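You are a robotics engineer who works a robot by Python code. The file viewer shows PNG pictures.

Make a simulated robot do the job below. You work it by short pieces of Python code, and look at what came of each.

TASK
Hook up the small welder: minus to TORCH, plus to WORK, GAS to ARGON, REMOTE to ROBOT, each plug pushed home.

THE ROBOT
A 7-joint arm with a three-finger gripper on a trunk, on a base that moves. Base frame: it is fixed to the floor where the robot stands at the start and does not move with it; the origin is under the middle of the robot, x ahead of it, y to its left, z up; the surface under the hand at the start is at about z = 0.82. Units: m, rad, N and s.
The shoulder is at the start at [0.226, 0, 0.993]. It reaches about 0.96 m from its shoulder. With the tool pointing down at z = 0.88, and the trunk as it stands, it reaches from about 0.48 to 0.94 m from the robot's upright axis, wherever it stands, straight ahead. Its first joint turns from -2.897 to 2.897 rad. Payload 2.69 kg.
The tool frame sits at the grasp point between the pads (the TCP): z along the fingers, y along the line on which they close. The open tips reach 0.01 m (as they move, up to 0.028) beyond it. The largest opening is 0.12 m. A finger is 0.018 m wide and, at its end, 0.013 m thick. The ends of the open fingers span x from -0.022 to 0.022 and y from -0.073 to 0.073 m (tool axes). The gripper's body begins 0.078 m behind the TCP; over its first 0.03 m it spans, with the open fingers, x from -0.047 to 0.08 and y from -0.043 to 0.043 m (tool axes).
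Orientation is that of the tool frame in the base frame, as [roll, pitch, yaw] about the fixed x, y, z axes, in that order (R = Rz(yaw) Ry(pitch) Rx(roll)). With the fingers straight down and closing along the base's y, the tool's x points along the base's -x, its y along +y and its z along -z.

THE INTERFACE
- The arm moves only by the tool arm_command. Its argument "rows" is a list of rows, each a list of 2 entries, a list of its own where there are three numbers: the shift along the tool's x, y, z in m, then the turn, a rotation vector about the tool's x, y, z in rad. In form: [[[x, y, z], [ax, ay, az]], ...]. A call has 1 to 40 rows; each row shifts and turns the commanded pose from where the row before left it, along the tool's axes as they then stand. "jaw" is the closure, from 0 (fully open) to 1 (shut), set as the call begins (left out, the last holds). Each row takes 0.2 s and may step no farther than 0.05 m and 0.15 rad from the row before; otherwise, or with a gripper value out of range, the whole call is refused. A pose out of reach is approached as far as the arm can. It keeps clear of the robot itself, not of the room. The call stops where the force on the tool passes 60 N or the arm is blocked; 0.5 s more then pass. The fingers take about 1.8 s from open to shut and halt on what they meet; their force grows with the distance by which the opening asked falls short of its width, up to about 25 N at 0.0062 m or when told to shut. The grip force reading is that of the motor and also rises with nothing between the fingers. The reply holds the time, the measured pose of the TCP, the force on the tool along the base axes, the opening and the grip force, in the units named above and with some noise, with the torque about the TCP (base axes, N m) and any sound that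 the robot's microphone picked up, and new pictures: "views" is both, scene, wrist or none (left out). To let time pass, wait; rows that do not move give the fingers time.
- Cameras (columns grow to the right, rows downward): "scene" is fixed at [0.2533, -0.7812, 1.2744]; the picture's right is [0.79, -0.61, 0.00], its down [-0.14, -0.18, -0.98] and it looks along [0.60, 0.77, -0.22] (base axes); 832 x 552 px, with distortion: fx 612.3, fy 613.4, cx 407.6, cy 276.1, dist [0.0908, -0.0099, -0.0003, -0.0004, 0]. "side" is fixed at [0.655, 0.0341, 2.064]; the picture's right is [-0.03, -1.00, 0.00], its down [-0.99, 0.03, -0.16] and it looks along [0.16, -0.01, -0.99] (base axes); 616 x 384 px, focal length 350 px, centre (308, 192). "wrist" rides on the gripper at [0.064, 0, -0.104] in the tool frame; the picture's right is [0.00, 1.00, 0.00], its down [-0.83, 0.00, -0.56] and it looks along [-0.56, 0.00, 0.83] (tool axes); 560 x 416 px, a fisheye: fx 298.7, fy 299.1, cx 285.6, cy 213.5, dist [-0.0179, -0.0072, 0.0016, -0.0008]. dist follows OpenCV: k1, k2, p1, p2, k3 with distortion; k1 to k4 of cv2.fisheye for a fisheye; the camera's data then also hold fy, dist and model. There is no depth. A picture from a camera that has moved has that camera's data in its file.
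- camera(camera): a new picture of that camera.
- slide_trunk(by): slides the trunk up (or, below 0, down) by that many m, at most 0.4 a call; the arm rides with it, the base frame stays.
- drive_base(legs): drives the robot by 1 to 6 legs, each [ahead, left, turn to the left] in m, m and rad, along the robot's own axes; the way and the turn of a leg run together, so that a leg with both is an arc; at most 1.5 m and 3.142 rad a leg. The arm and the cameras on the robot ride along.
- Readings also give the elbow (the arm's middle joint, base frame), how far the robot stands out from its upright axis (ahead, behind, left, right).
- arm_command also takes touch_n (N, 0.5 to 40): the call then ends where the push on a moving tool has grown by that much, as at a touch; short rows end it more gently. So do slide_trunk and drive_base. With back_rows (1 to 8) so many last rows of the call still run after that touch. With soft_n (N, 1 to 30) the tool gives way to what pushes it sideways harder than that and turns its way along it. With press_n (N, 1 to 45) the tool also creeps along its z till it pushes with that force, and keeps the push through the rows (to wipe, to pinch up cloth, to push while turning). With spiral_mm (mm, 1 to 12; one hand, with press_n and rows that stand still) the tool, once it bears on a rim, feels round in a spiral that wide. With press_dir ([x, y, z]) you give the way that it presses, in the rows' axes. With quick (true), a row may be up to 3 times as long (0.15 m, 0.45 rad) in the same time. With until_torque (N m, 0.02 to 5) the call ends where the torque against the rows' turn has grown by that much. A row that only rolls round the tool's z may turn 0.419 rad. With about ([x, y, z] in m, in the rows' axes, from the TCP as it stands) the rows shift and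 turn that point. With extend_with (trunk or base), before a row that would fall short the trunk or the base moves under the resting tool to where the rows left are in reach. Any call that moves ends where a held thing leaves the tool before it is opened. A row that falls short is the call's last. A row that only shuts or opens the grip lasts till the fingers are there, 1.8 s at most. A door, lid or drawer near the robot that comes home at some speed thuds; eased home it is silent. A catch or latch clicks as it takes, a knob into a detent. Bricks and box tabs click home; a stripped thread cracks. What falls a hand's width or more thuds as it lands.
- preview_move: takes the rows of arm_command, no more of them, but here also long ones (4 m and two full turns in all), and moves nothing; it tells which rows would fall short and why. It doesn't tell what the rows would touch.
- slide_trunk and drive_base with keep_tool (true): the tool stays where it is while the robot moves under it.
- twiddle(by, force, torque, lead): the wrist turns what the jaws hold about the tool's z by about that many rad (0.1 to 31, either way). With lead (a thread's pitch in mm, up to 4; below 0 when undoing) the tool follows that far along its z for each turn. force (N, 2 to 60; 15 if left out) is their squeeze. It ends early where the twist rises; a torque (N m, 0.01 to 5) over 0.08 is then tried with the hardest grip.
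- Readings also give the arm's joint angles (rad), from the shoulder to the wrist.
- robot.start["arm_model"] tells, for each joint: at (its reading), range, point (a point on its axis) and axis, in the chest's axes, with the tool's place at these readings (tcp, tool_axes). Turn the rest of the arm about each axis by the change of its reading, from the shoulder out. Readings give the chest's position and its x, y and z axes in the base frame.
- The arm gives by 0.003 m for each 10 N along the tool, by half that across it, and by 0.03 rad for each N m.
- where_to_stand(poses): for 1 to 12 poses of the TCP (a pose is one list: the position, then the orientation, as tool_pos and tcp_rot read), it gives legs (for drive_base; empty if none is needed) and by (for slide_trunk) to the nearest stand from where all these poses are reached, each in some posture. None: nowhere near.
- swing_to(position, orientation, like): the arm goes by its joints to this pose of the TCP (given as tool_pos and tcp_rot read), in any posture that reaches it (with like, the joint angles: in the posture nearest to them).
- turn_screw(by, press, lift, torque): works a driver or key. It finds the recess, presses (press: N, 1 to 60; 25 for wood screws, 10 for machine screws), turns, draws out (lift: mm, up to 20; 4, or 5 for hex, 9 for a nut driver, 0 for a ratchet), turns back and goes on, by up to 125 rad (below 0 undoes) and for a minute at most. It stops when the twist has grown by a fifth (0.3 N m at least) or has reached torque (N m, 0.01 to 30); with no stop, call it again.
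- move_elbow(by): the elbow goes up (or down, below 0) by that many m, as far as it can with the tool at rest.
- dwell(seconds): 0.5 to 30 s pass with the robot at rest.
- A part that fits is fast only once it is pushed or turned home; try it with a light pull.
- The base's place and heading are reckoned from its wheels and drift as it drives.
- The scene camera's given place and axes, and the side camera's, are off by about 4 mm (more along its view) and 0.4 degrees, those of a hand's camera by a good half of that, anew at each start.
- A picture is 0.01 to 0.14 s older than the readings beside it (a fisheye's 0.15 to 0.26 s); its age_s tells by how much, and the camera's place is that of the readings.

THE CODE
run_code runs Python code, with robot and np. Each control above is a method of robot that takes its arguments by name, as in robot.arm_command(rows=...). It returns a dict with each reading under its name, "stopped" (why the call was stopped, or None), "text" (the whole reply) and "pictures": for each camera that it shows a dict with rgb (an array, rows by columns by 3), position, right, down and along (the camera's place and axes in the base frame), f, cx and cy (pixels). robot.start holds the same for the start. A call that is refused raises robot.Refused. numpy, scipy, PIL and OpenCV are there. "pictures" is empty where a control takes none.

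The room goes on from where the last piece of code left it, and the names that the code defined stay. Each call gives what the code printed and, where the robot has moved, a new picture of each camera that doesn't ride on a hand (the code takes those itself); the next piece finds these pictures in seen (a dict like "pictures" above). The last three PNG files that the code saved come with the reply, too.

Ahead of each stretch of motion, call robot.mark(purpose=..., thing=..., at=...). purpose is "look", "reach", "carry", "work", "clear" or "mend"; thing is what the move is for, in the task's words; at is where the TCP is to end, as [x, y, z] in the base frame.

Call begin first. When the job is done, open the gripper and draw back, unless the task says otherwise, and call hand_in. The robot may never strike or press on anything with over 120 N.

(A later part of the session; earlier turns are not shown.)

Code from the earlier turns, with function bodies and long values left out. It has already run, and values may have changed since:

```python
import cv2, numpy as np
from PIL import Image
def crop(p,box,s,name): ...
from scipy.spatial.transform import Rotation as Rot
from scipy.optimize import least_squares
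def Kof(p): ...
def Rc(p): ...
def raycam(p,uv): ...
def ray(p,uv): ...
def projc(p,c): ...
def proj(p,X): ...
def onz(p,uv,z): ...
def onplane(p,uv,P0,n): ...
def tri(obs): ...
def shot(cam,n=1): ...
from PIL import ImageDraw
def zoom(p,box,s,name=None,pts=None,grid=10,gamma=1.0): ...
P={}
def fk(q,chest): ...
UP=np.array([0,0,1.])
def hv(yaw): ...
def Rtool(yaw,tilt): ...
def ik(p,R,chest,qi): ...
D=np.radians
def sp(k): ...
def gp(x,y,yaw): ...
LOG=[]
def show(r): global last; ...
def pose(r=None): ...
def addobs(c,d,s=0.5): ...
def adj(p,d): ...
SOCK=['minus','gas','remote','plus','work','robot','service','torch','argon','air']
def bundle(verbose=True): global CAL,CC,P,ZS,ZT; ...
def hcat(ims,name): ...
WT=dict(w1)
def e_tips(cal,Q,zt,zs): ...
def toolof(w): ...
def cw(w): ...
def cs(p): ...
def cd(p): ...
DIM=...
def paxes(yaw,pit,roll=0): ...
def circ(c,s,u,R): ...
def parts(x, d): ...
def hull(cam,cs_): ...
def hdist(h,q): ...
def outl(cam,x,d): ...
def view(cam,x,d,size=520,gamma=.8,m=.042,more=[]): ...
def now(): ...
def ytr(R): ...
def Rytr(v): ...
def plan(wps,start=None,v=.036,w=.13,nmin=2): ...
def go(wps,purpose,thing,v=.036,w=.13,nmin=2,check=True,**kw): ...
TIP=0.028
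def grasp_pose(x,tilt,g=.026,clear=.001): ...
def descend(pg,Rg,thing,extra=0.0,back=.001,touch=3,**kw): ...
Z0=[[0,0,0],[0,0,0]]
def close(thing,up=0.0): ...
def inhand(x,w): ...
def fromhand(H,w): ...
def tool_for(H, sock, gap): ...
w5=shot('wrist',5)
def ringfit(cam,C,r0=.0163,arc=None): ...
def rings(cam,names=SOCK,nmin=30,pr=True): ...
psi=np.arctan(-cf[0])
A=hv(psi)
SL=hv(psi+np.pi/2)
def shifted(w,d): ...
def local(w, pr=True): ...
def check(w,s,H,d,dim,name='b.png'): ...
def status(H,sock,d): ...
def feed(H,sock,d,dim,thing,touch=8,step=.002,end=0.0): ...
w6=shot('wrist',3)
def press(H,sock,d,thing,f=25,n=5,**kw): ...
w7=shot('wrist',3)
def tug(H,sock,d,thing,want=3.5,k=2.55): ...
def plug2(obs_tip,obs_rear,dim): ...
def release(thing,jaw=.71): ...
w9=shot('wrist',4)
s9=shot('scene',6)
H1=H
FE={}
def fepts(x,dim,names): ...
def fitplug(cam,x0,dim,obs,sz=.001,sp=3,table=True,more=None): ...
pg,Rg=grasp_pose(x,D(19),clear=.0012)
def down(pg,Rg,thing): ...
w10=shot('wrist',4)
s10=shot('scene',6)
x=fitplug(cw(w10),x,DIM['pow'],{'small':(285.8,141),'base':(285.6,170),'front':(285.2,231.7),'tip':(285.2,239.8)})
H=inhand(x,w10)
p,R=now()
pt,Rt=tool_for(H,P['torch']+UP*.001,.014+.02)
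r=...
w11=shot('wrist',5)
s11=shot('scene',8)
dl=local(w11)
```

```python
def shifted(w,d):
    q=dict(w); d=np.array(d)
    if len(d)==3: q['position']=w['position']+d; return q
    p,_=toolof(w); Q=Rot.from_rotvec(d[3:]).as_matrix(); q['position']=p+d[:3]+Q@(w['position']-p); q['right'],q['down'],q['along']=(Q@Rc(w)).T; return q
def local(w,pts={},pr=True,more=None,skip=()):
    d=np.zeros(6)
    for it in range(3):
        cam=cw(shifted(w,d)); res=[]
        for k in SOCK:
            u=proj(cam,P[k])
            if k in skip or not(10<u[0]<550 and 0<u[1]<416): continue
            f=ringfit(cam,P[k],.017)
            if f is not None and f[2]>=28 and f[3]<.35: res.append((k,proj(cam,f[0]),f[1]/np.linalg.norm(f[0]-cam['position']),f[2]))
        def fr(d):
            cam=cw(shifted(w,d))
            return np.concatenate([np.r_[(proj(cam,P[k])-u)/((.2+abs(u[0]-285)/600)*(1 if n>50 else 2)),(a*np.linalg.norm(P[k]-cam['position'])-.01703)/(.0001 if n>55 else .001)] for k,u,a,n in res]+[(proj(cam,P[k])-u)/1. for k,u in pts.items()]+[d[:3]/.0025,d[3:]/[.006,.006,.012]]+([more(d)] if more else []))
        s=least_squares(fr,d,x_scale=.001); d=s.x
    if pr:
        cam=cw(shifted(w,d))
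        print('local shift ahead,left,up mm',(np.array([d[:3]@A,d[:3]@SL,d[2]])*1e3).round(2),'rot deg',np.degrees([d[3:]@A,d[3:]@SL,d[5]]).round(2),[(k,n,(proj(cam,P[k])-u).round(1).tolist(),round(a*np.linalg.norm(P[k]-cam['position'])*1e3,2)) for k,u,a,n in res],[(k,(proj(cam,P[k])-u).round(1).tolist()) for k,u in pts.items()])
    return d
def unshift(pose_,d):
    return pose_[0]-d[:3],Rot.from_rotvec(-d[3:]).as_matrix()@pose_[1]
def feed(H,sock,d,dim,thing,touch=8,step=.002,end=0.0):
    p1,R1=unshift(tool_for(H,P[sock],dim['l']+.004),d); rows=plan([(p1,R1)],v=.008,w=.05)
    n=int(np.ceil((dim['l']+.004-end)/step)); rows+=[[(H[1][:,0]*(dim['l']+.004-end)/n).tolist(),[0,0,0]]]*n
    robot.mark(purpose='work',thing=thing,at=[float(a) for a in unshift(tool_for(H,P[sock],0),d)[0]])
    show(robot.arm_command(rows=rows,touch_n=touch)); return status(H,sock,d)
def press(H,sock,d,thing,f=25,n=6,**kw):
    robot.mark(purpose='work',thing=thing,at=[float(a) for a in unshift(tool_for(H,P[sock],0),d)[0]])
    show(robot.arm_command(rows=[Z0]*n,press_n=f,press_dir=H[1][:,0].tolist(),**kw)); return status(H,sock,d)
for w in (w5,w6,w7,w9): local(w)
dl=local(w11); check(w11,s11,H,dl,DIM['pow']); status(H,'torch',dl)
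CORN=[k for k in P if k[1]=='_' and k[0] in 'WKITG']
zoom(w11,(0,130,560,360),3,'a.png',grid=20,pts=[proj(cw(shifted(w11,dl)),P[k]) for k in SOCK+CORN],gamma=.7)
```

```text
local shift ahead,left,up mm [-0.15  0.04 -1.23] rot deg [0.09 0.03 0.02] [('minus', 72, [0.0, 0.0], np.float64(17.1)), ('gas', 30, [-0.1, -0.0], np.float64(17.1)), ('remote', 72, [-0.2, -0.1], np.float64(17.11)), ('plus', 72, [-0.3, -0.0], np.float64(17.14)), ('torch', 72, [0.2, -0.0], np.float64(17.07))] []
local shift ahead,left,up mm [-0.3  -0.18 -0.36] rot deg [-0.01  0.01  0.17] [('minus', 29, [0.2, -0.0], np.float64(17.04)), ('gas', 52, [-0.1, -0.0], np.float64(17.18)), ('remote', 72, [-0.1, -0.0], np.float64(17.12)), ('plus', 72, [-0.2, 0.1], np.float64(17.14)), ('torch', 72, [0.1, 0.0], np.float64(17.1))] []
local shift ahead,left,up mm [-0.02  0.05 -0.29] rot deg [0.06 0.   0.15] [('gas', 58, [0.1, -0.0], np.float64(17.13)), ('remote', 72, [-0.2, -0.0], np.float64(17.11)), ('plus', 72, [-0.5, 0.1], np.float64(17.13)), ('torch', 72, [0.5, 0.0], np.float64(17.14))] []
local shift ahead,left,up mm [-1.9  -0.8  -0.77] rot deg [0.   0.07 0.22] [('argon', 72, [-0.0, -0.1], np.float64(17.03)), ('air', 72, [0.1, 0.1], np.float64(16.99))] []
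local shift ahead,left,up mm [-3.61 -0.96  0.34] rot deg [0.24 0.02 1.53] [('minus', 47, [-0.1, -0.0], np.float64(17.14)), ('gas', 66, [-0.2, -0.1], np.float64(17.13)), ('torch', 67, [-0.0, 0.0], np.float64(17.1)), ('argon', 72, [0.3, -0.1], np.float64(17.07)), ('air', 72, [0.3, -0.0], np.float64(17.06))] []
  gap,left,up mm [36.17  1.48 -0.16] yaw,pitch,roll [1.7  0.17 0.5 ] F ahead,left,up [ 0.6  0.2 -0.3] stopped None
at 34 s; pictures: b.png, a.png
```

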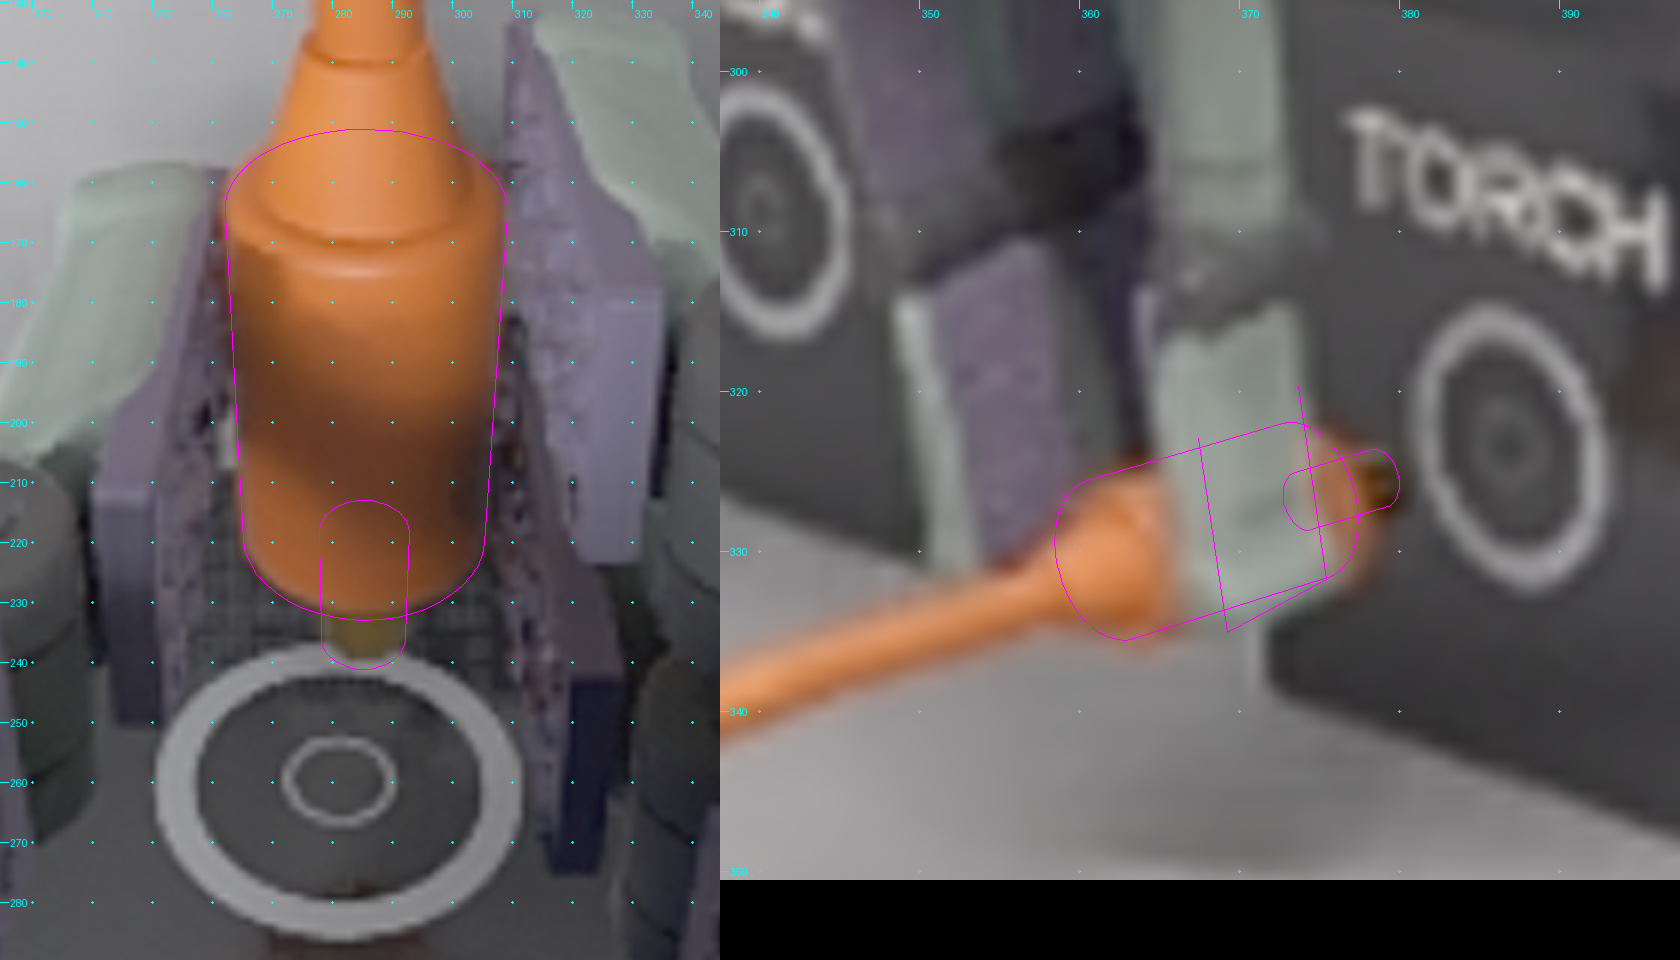

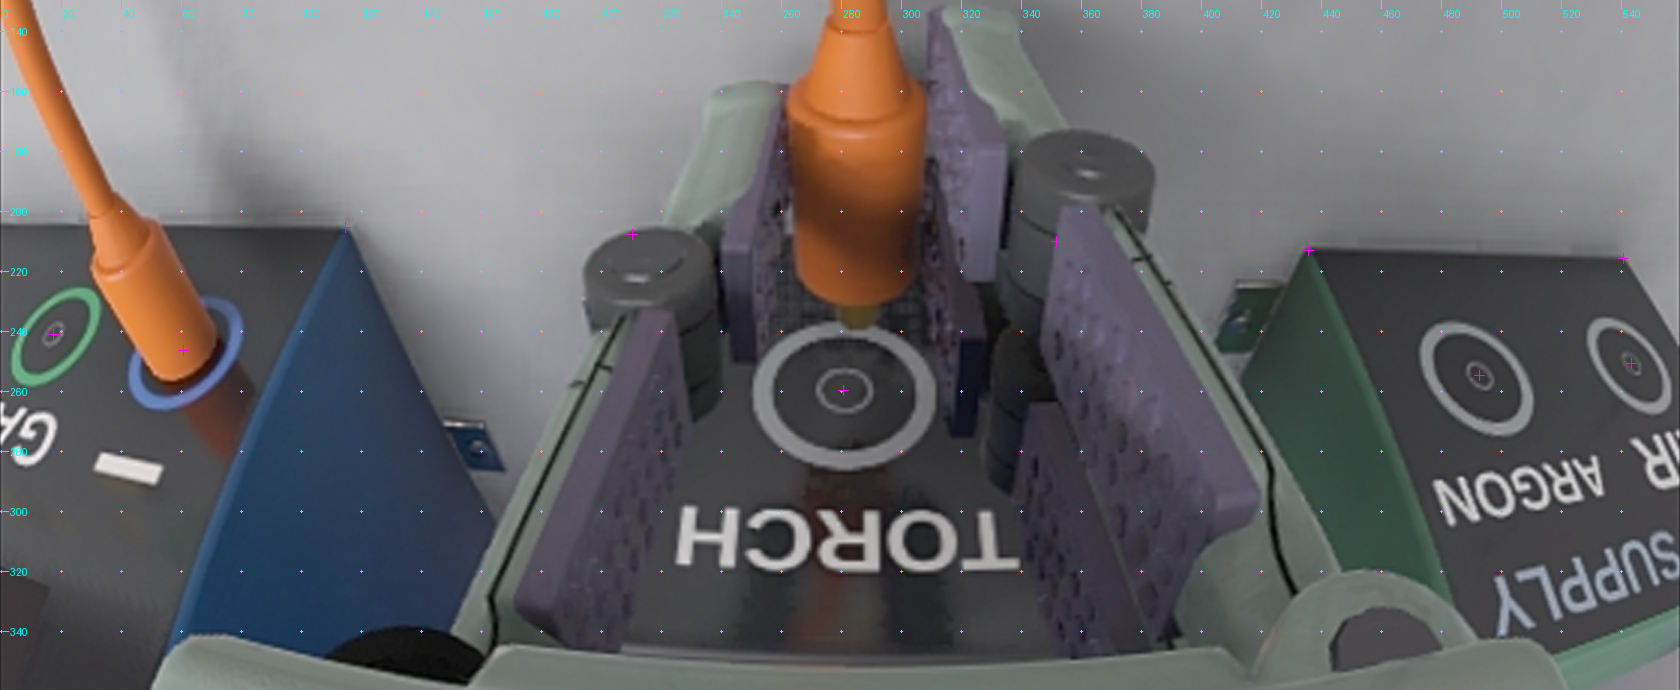

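```python
print(w11['age_s'],w5['age_s'],w9['age_s'])
for i in range(2):
    w=robot.camera(camera='wrist')['pictures']['wrist']; print(w['age_s'],w['position']); local(w)
```

```text
0.202 0.216 0.194
0.202 [0.8532 0.2449 0.9831]
local shift ahead,left,up mm [-3.61 -0.96  0.34] rot deg [0.24 0.02 1.53] [('minus', 47, [-0.1, -0.0], np.float64(17.14)), ('gas', 65, [-0.2, -0.1], np.float64(17.13)), ('torch', 67, [-0.0, 0.0], np.float64(17.1)), ('argon', 72, [0.3, -0.1], np.float64(17.07)), ('air', 72, [0.3, -0.0], np.float64(17.06))] []
0.202 [0.8532 0.2449 0.9831]
local shift ahead,left,up mm [-3.61 -0.96  0.35] rot deg [0.24 0.02 1.53] [('minus', 47, [-0.1, -0.0], np.float64(17.15)), ('gas', 66, [-0.2, -0.1], np.float64(17.13)), ('torch', 67, [-0.0, 0.0], np.float64(17.1)), ('argon', 72, [0.3, -0.1], np.float64(17.07)), ('air', 72, [0.3, -0.0], np.float64(17.06))] []
at 34 s; pictures: none, as the robot has not moved
```

```python
def go(wps,purpose,thing,v=.036,w=.13,nmin=2,hold=1,**kw):
    rows=plan(wps,v=v,w=w,nmin=nmin)+[Z0]*hold; assert len(rows)<=40,len(rows)
    robot.mark(purpose=purpose,thing=thing,at=[float(a) for a in wps[-1][0]])
    r=show(robot.arm_command(rows=rows,**kw)); p,R=now()
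    print(len(rows),'rows; now',p,np.degrees(ytr(R)).round(2),'err mm',((p-wps[-1][0])*1000).round(1),'deg',np.degrees(ytr(R)-ytr(wps[-1][1])).round(2))
    return r
show(robot.arm_command(rows=[Z0]))
w11=shot('wrist',5); s11=shot('scene',8); dl=local(w11); check(w11,s11,H,dl,DIM['pow']); status(H,'torch',dl)
```

```text
time_s: 34.0 | tool_pos: [0.9312, 0.2539, 0.8923] | tcp_rot: [3.135, 0.176, -3.019] | ft_force: [0.1, -0.3, -0.2] | mean force: [0.38, -0.47, -0.62] | moment: [0.01, -0.05, 0.05] | gripper_width: 0.022 | grasp_force: 25.0 | joint angles: [-1.36, 1.758, 1.436, 1.489, -1.695, -1.55, -0.274] | elbow: [0.5359, 0.265, 1.069] | joints allow a turn about the tool's z of: [3.142, -2.793] | robot x, y, heading: [0.1983, -0.0695, 0.003] | chest position: [0.3267, -0.0697, 0.9938]
local shift ahead,left,up mm [-0.98  0.85 -0.19] rot deg [-0.06  0.01  0.28] [('minus', 47, [-0.1, 0.0], np.float64(17.14)), ('gas', 64, [-0.2, -0.0], np.float64(17.1)), ('torch', 66, [-0.0, 0.0], np.float64(17.07)), ('argon', 72, [0.2, -0.1], np.float64(17.08)), ('air', 58, [0.1, -0.0], np.float64(17.07))] []
  gap,left,up mm [34.04  0.63 -0.56] yaw,pitch,roll [0.44 0.35 0.37] F ahead,left,up [ 0.3 -0.5 -0.6] stopped None
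at 34 s; pictures: scene, side, b.png
```

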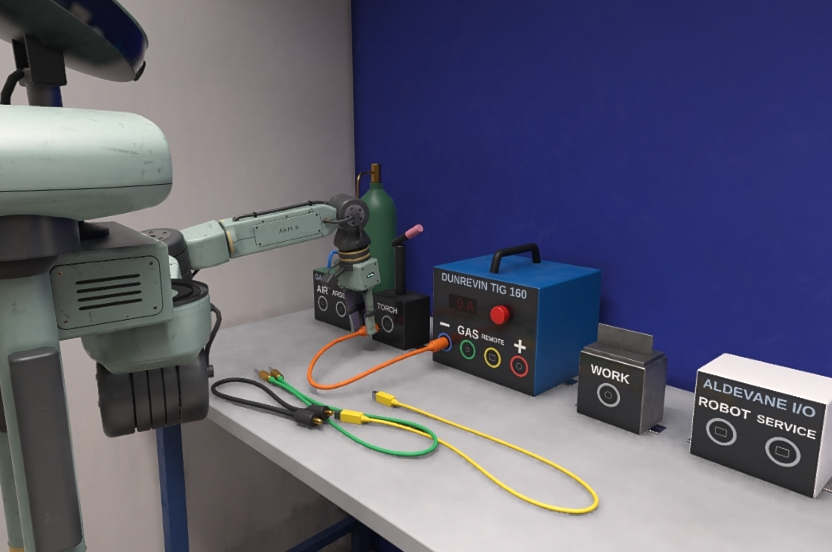

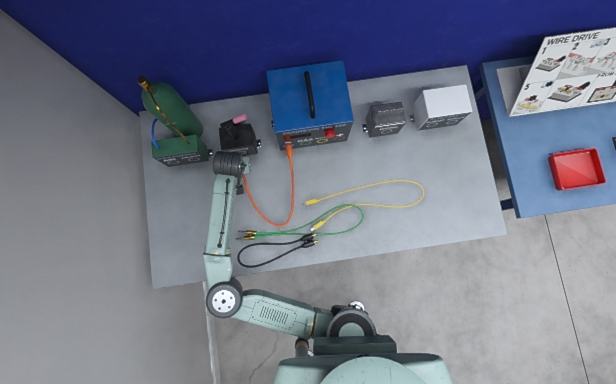

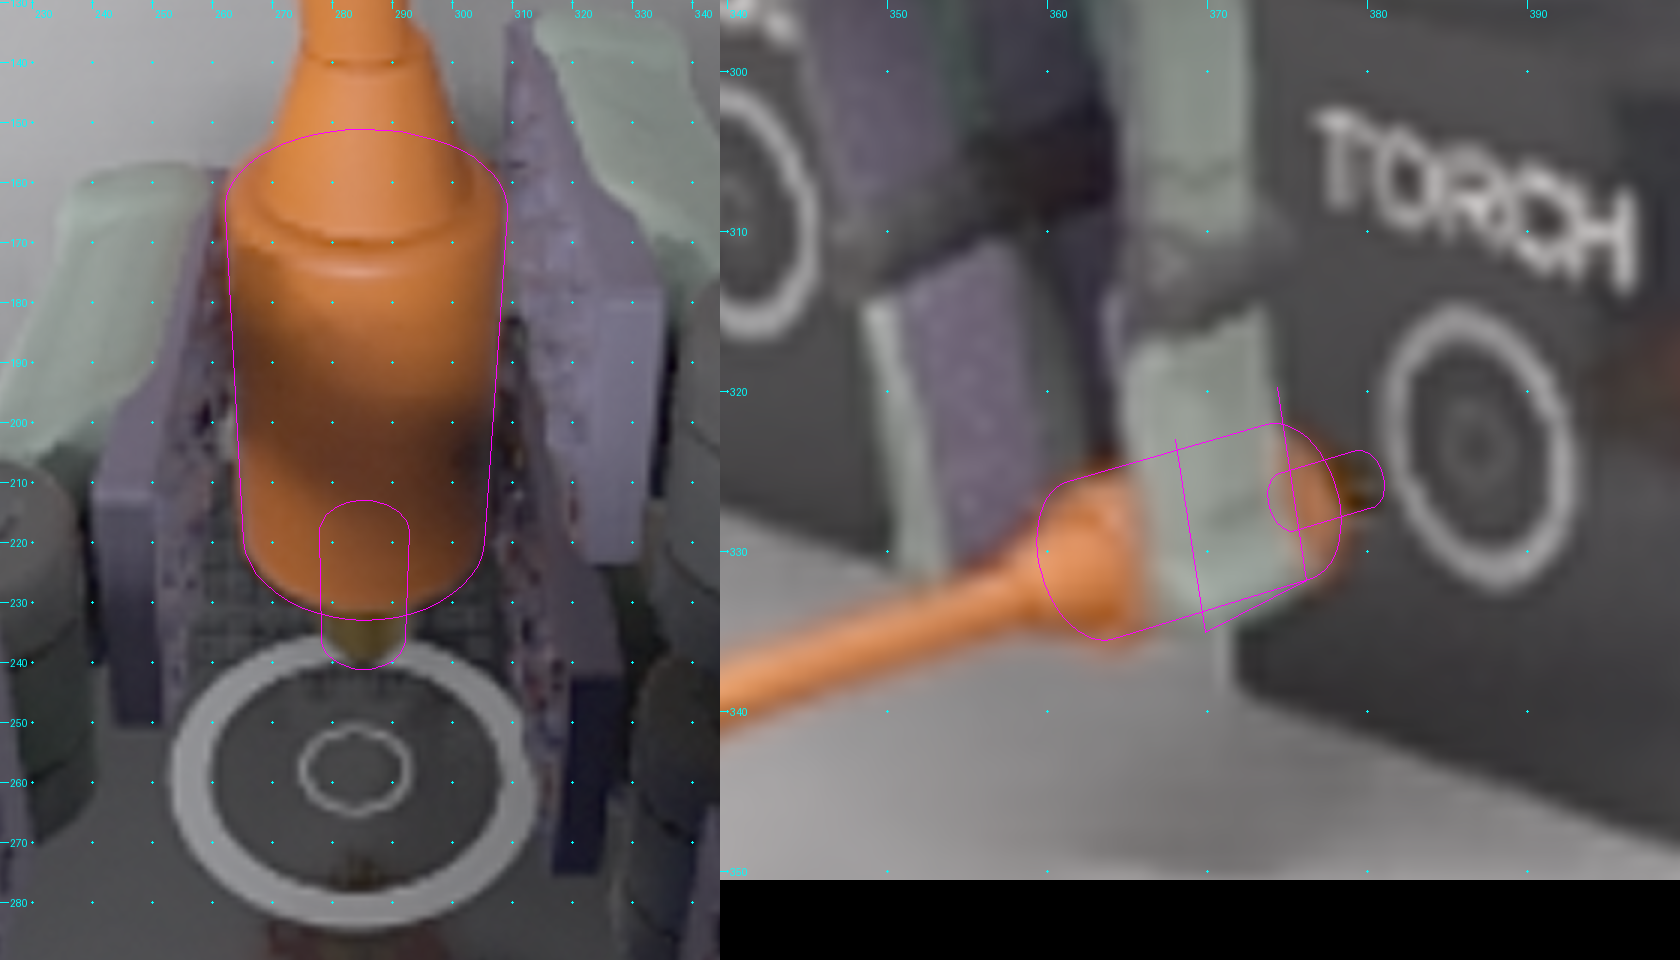

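```python
def seat(H,sock,d,dim,thing,f=25):
    g=feed(H,sock,d,dim,thing)
    if g>dim['l']-.0035: print('NOT IN'); return False
    g=press(H,sock,d,thing,f)
    if 'snap' not in last['text'] and 'snap' not in LOG[-2]['text']: print('NO SNAP'); return False
    tug(H,sock,d,thing+', light pull',3); return True
seat(H,'torch',dl,DIM['pow'],'orange plug into TORCH')
w12=shot('wrist',3); s12=shot('scene',8); d12=shot('side',8); dd=local(w12); check(w12,s12,H,dd,DIM['pow'],'c.png'); status(H,'torch',dd)
zoom(s12,(200,350,450,465),6,'a.png',gamma=.8); zoom(d12,(215,190,375,280),9,'b.png',gamma=.8)
```

```text
time_s: 37.2 | tool_pos: [0.9612, 0.2583, 0.892] | tcp_rot: [-3.14, 0.161, -3.023] | ft_force: [-0.1, 0.0, -0.5] | moment: [0.03, 0.0, 0.07] | gripper_width: 0.022 | grasp_force: 24.5 | joint angles: [-1.262, 1.759, 1.456, 1.344, -1.696, -1.566, -0.22] | elbow: [0.5694, 0.257, 1.0666] | joints allow a turn about the tool's z of: [3.142, -2.793] | robot x, y, heading: [0.1985, -0.0695, 0.003] | chest position: [0.3278, -0.0696, 0.9944] | stopped in row 13: the force on the tool changed by as much as was asked; the commanded pose now lies on the row's line, as far along as the tool got
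  gap,left,up mm [6.09 1.84 0.45] yaw,pitch,roll [ 0.23 -0.53 -0.12] F ahead,left,up [-0.1  0.  -0.5] stopped stopped in row 13: the force on the tool changed by as much as was asked; the commanded pose now lies on the row's line, as far along as the tool got
time_s: 38.7 | tool_pos: [0.9669, 0.259, 0.8937] | tcp_rot: [-3.139, 0.14, -3.024] | ft_force: [-21.6, -4.0, 1.3] | mean force: [-14.67, -2.2, 1.49] | moment: [-0.12, 0.57, 0.13] | gripper_width: 0.022 | grasp_force: 24.6 | joint angles: [-1.225, 1.758, 1.461, 1.286, -1.695, -1.59, -0.199] | elbow: [0.5794, 0.2517, 1.0617] | joints allow a turn about the tool's z of: [3.142, -2.793] | robot x, y, heading: [0.1982, -0.0695, 0.003] | chest position: [0.3244, -0.0695, 0.993] | heard: snap
  gap,left,up mm [0.07 2.14 0.08] yaw,pitch,roll [ 0.29 -1.68 -0.13] F ahead,left,up [-14.8  -0.5   1.5] stopped None
time_s: 39.8 | tool_pos: [0.9665, 0.2595, 0.8927] | tcp_rot: [3.14, 0.17, -3.022] | ft_force: [3.4, 3.5, -0.5] | mean force: [2.67, 3.65, 0.08] | moment: [0.12, -0.01, 0.16] | gripper_width: 0.022 | grasp_force: 25.0 | joint angles: [-1.251, 1.751, 1.449, 1.333, -1.679, -1.566, -0.223] | elbow: [0.5717, 0.2566, 1.0603] | joints allow a turn about the tool's z of: [3.142, -2.793] | robot x, y, heading: [0.1985, -0.0694, 0.003] | chest position: [0.3266, -0.0694, 0.9923]
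  gap,left,up mm [0.22 1.18 0.68] yaw,pitch,roll [0.42 0.01 0.  ] F ahead,left,up [3.1 3.3 0.1] stopped None
local shift ahead,left,up mm [-0.45  0.27 -1.  ] rot deg [-0.01  0.01  0.15] [('minus', 46, [0.1, -0.0], np.float64(17.16)), ('argon', 72, [-0.0, -0.0], np.float64(17.03))] []
  gap,left,up mm [-0.3   0.54 -0.14] yaw,pitch,roll [0.29 0.01 0.05] F ahead,left,up [3.1 3.3 0.1] stopped None
at 40 s; pictures: scene, side, c.png, a.png, b.png
```

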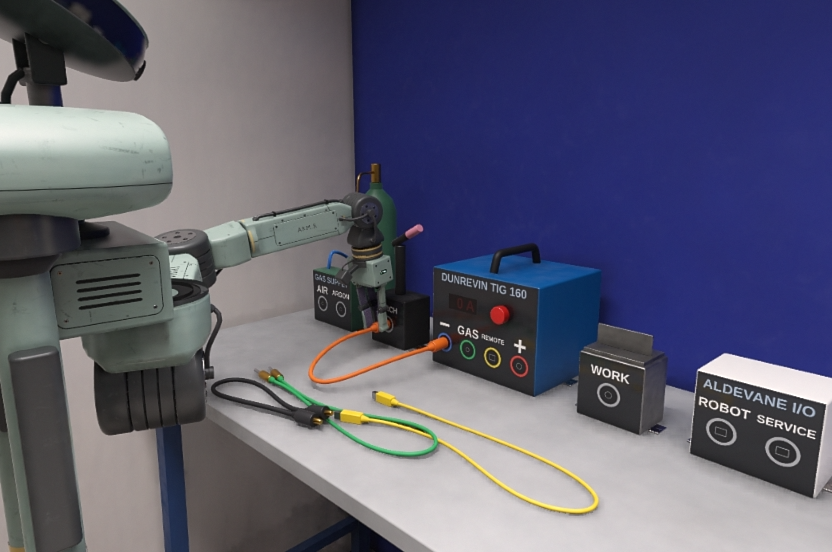

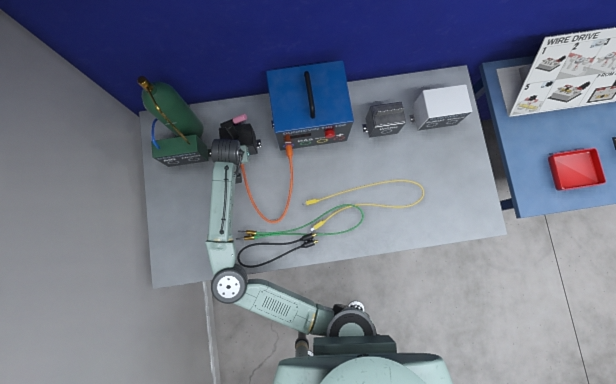

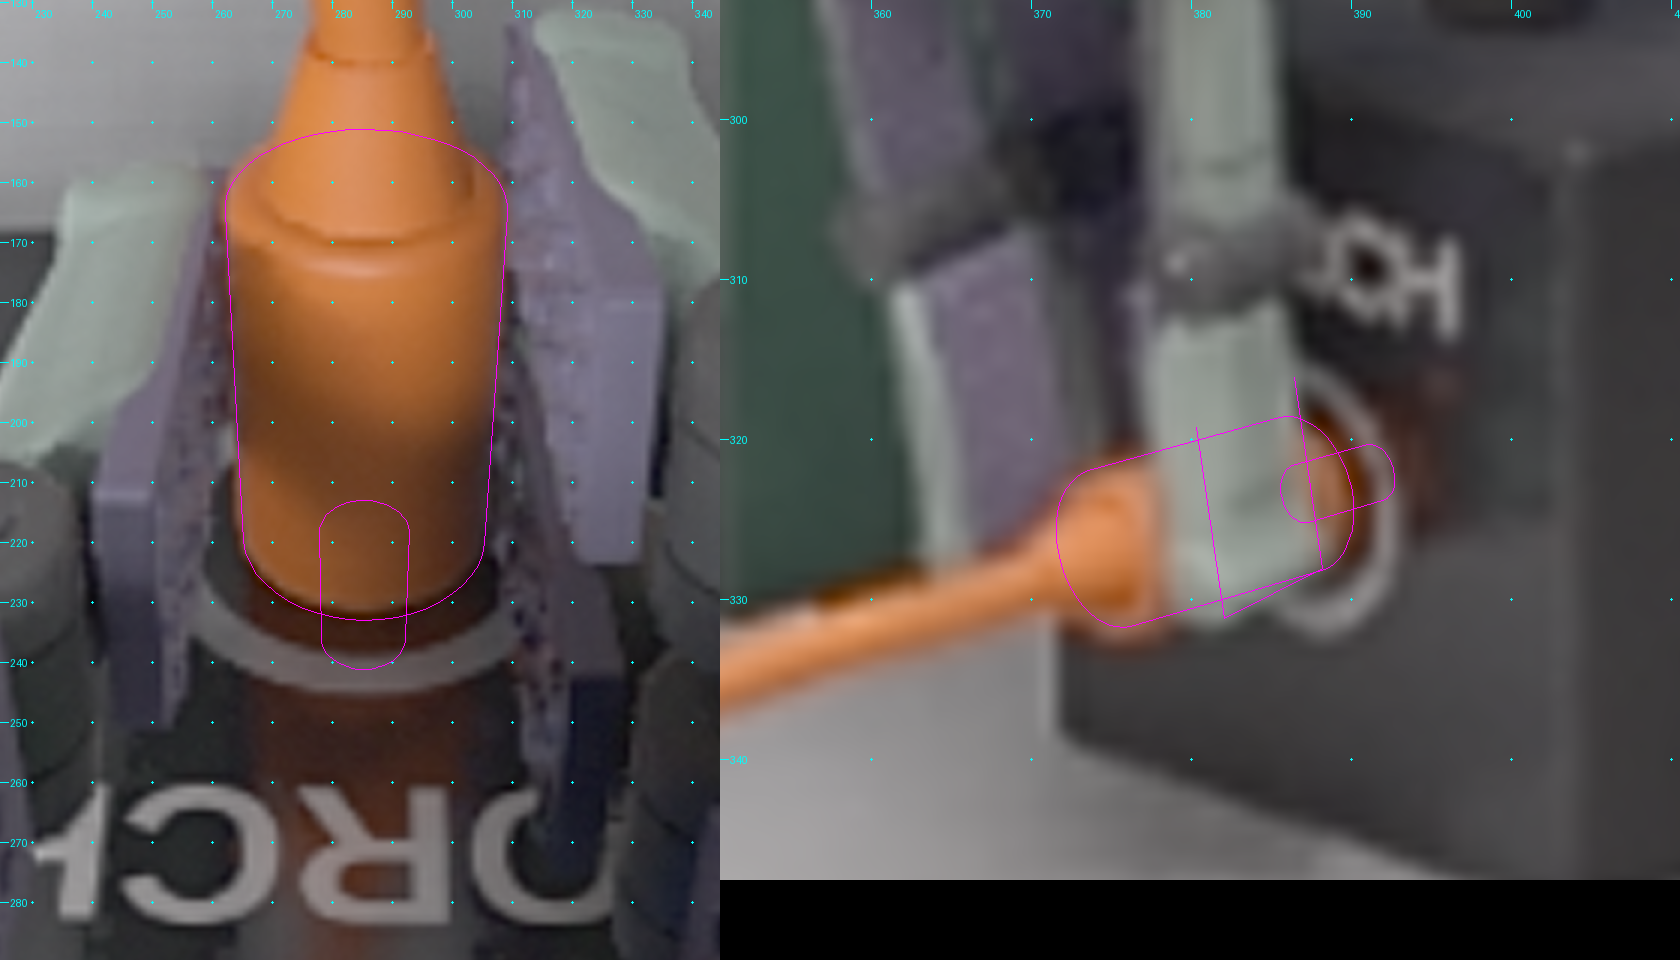

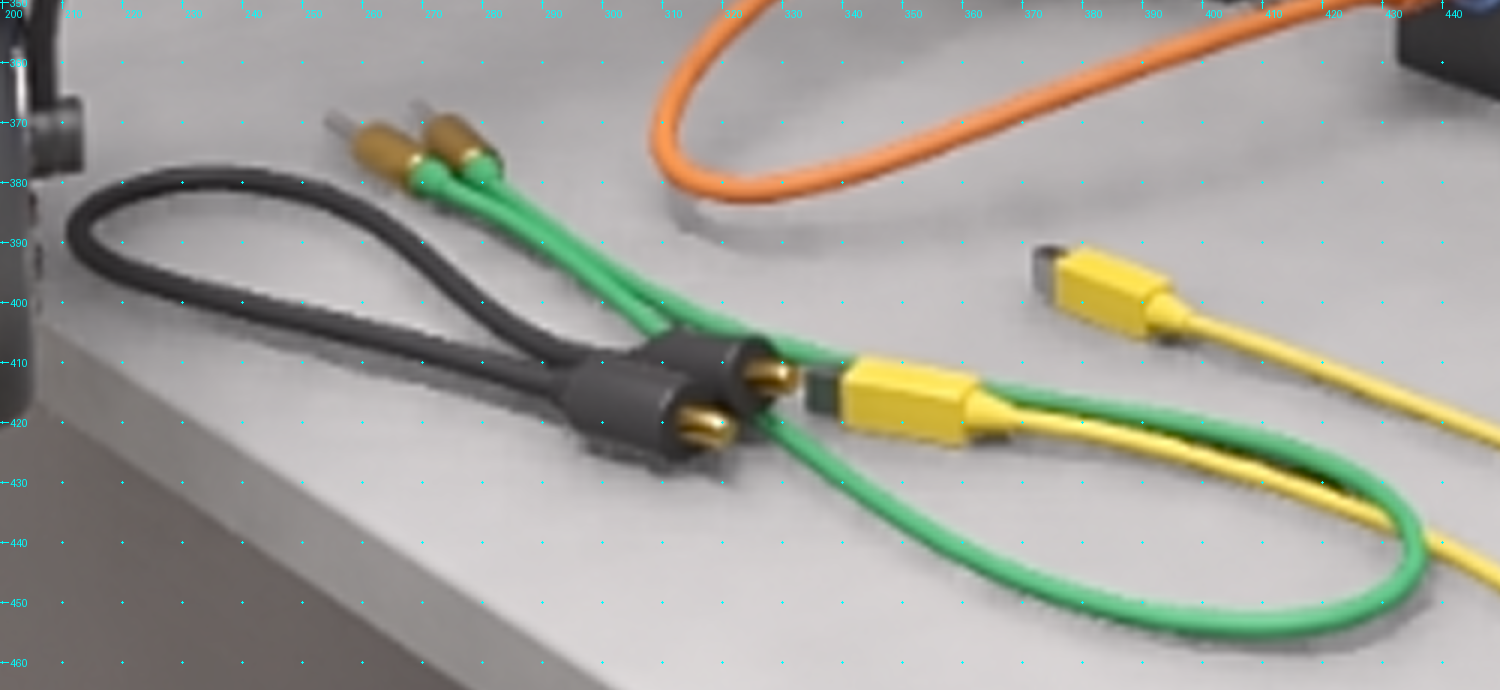

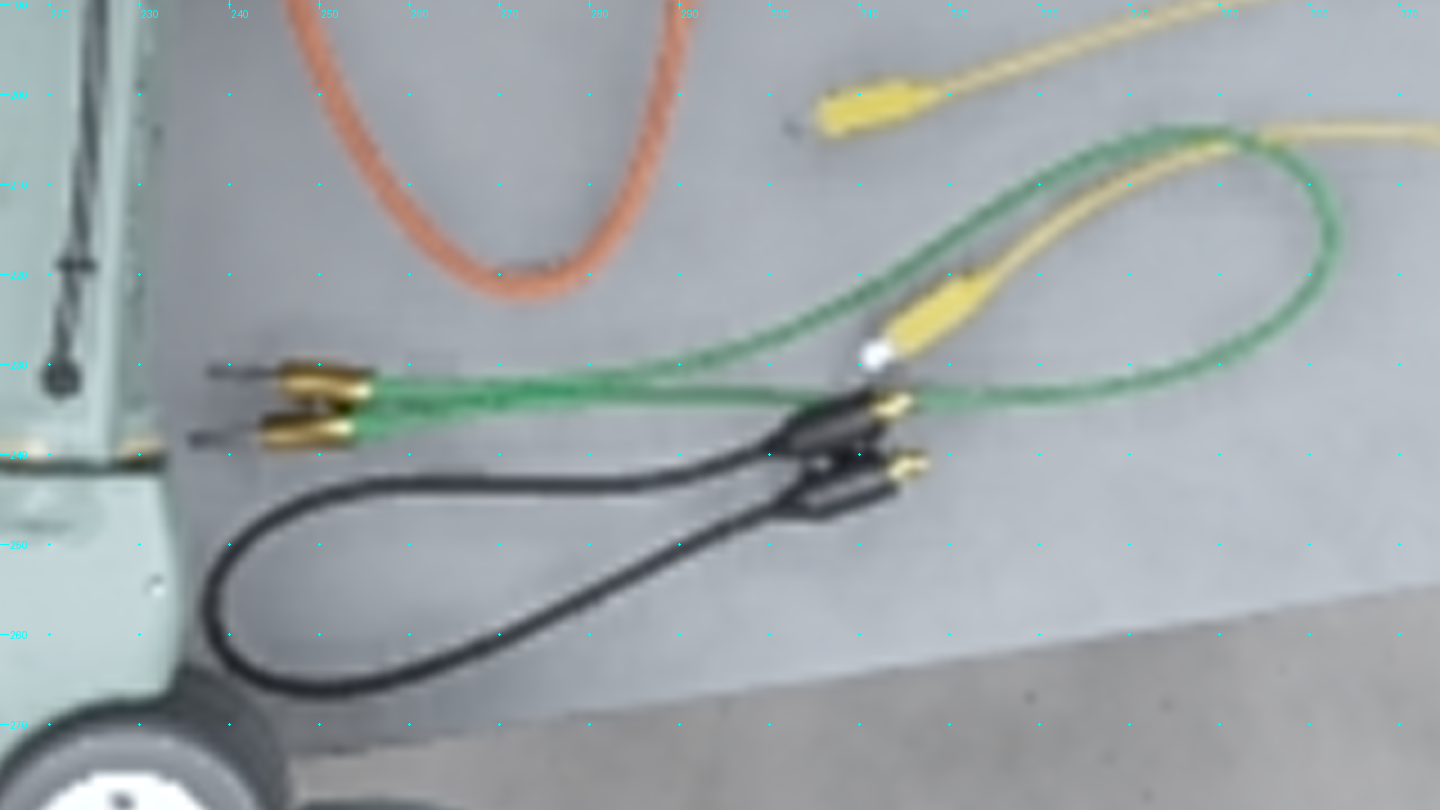

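```python
dm=DIM['pow']
xf=plug2([(cs(s12),np.array((331.0,412.6))),(cd(d12),np.array((315.7,233.9)))],[(cs(s12),np.array((309.5,410.8))),(cd(d12),np.array((302.2,238.2)))],dm); print(xf[:3],np.degrees(xf[3:]))
xn=plug2([(cs(s12),np.array((320.3,421.0))),(cd(d12),np.array((317.5,240.6)))],[(cs(s12),np.array((298.5,416.0))),(cd(d12),np.array((304.0,244.4)))],dm); print(xn[:3],np.degrees(xn[3:]))
hcat([view(cs(s12),xf,dm,800,m=.06,gamma=.6,more=outl(cs(s12),xn,dm)),view(cd(d12),xf,dm,800,m=.06,gamma=.6,more=outl(cd(d12),xn,dm))],'a.png')
def ortho(cam,c,half,z,res=.0003,yaw=None,gamma=.7,polys=[]):
    # top view, 'ahead' (yaw) is up in the picture
    yaw=0 if yaw is None else yaw; a=hv(yaw); s=hv(yaw+np.pi/2); n=int(2*half/res); t=(np.arange(n)+.5)*res-half
    c=np.array([c[0],c[1],z]); X=c-t[:,None,None]*a-t[None,:,None]*s; u=proj(cam,X.reshape(-1,3)).reshape(n,n,2).astype(np.float32)
    im=cv2.remap(255*(cam['rgbf']/255)**gamma,u[...,0],u[...,1],cv2.INTER_CUBIC); im=Image.fromarray(np.clip(im,0,255).astype(np.uint8)); d=ImageDraw.Draw(im)
    f=lambda X:((half-(X-c)@s)/res,(half-(X-c)@a)/res); st=.01 if half<.15 else .05
    g=np.arange(-int(half/st),int(half/st)+1)*st
    for i in g:
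        for j in g:
            X,Y=f(c+a*i+s*j); d.point([(X,Y),(X+1,Y),(X,Y+1),(X-1,Y),(X,Y-1)],fill=(0,255,255))
        d.text((2,f(c+a*i)[1]-5),str(int(round(i*1000))),fill=(255,255,0)); d.text((f(c+s*i)[0]-6,2),str(int(round(i*1000))),fill=(255,255,0))
    for pl in polys: d.line([f(q) for q in pl],fill=(255,0,255))
    return im
def feet(p,R,w):
    o=[]
    for x0,x1,sg in((-.009,.009,-1),(.004,.022,1),(-.022,-.004,1)):
        o.append(np.array([[x0,sg*w/2,TIP],[x1,sg*w/2,TIP],[x1,sg*(w/2+.013),TIP],[x0,sg*(w/2+.013),TIP],[x0,sg*w/2,TIP]])@R.T+p)
    return o
cab=onz(cd(d12),(292.3,241.6),ZT+.005); yw=D(-75)
ps,Rs=grasp_pose(np.r_[cab,yw,0],D(17),g=0); print(ps)
ortho(cd(d12),cab,.1,ZT+.006,res=.00022,yaw=yw,polys=feet(ps,Rs,.013)).save('b.png')
p,R=now(); st=(p+UP*.04-A*.022,R)
wps=[(np.array([.81,.17,.935]),Rtool(D(-35),D(15))),(ps+UP*.04,Rs)]
print(robot.preview_move(rows=plan([st])+plan(wps,start=st)+plan([grasp_pose(xf,D(19))],start=wps[-1]))['text'])
```

```text
tip [0.7032 0.0053 0.8395] [ 0. -0. -0.  0.] rear [0.6902 0.0525 0.8288] [ 0. -0. -0.  0.] len 0.05014592529524032
[0.6994 0.019  0.8364] [-74.6215  12.3298]
tip [ 0.6804 -0.0004  0.8342] [-0.  0.  0. -0.] rear [0.6678 0.0473 0.8283] [ 0.2 -0.  -0.1  0.3] len 0.04975979872523207
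[0.6768 0.0134 0.8325] [-75.1448   6.8548]
[0.6775 0.0959 0.8545]
every row is in reach
at 40 s; pictures: scene, side, a.png, b.png
```

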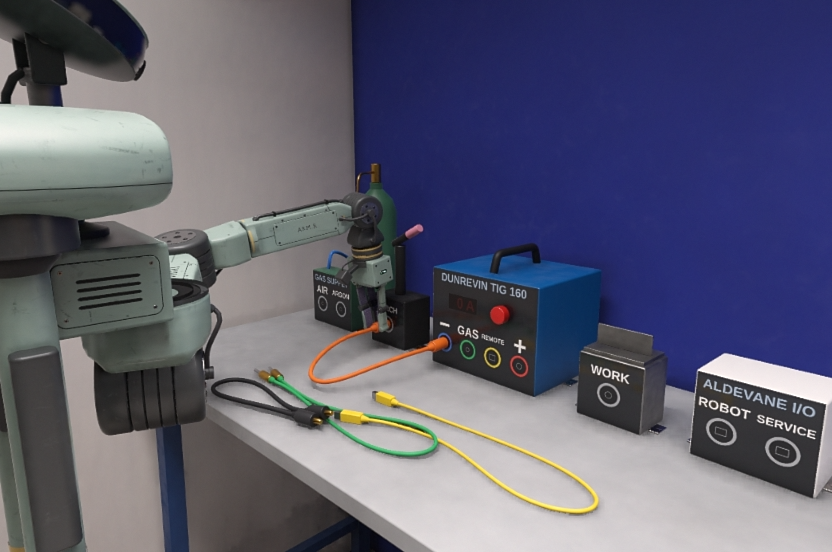

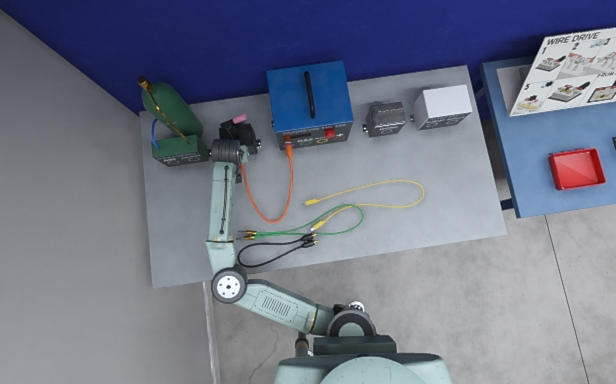

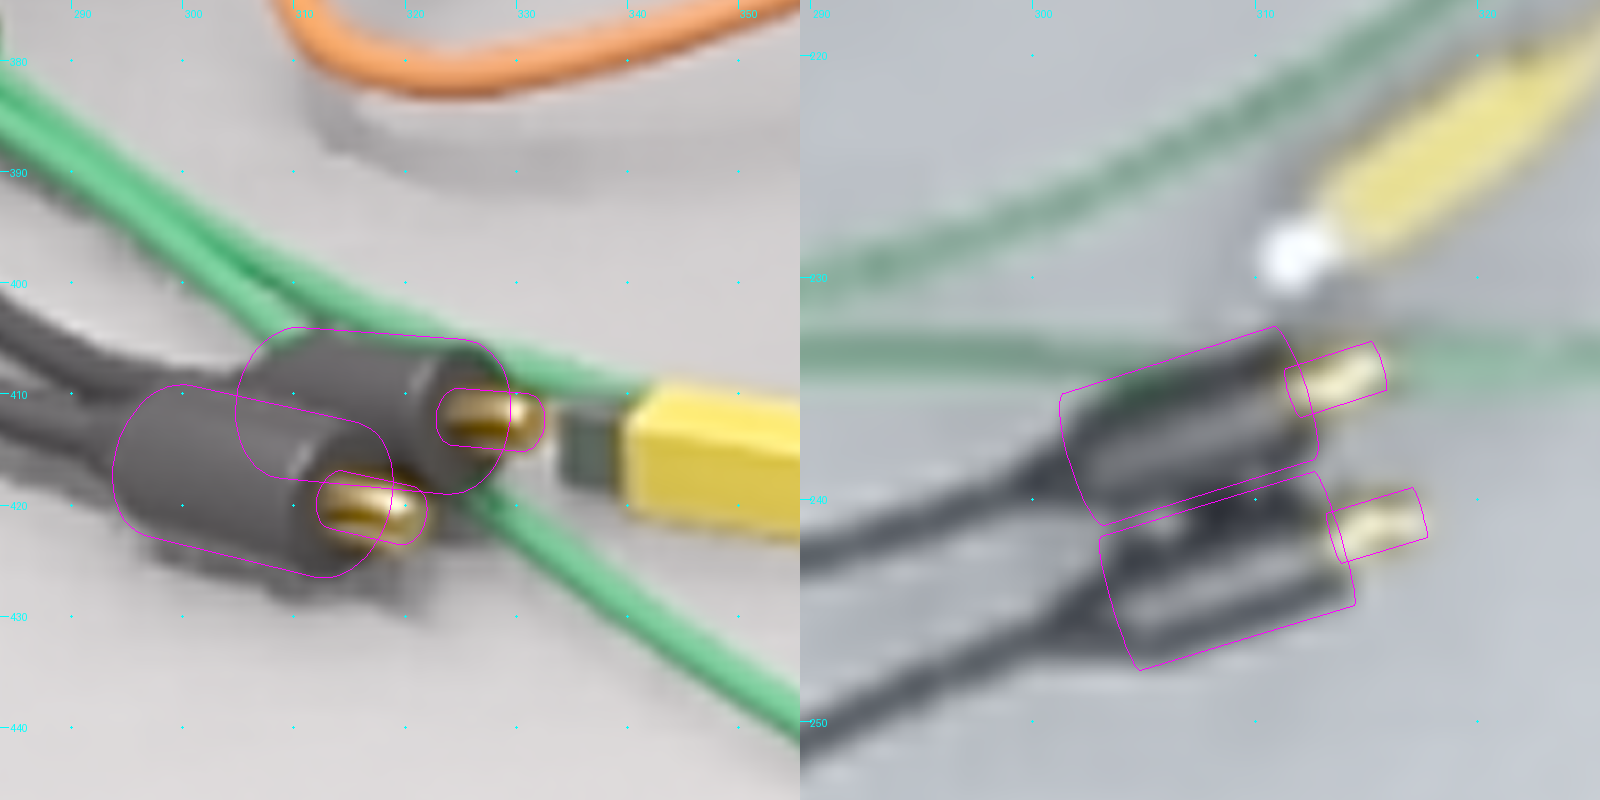

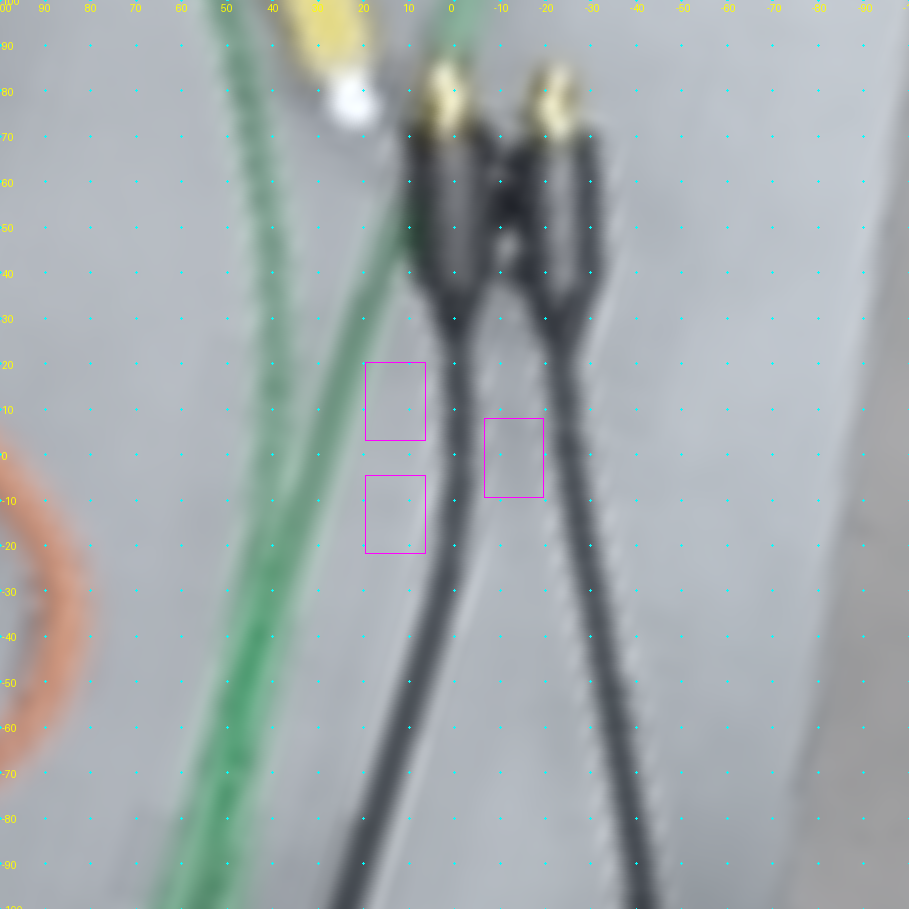

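```python
ps,Rs=grasp_pose(np.r_[cab-hv(yw)*.003,D(-76),0],D(6),g=0)
release('orange plug in TORCH')
r=go([(np.array([.80,.165,.93]),Rtool(D(-36),D(8))),(ps+UP*.035,Rs)],'reach','black lead, plug for plus',jaw=.89)
w13=shot('wrist',4); s13=shot('scene',6)
zoom(w13,(0,0,560,416),2.5,'a.png',grid=20,pts=outl(cw(w13),xf,dm)+outl(cw(w13),xn,dm)+[proj(cw(w13),f) for f in feet(ps,Rs,last['gripper_width'])],gamma=.8)
hcat([ortho(cw(w13),cab,.1,ZT+.005,res=.00022,yaw=yw,polys=feet(ps,Rs,last['gripper_width'])),view(cs(s13),np.r_[P['torch'],psi,0],dm,600)],'b.png')
```

```text
time_s: 42.2 | tool_pos: [0.9423, 0.2558, 0.9325] | tcp_rot: [-3.138, 0.165, -3.027] | ft_force: [0.3, -0.2, -0.5] | moment: [-0.01, -0.01, -0.01] | gripper_width: 0.0348 | grasp_force: 0.0 | joint angles: [-1.3, 1.791, 1.382, 1.377, -1.719, -1.634, -0.23] | elbow: [0.5518, 0.2587, 1.0813] | joints allow a turn about the tool's z of: [3.142, -2.793] | robot x, y, heading: [0.1983, -0.0695, 0.003] | chest position: [0.3262, -0.0697, 0.9924]
time_s: 45.4 | tool_pos: [0.6785, 0.0929, 0.8836] | tcp_rot: [3.138, 0.099, 1.815] | ft_force: [-0.7, 0.7, -0.6] | moment: [0.0, -0.02, 0.0] | gripper_width: 0.0128 | grasp_force: 0.1 | joint angles: [-1.822, 1.618, 1.173, 2.382, -1.962, -1.728, 0.703] | elbow: [0.3714, 0.2875, 1.0218] | joints allow a turn about the tool's z of: [2.269, -1.745] | robot x, y, heading: [0.1983, -0.0695, 0.003] | chest position: [0.3263, -0.0696, 0.9927]
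14 rows; now [0.6781 0.0916 0.8844] [-75.92   5.7    0.06] err mm [-0.2 -1.2 -2. ] deg [ 0.08 -0.3   0.06]
at 45 s; pictures: scene, side, a.png, b.png
```

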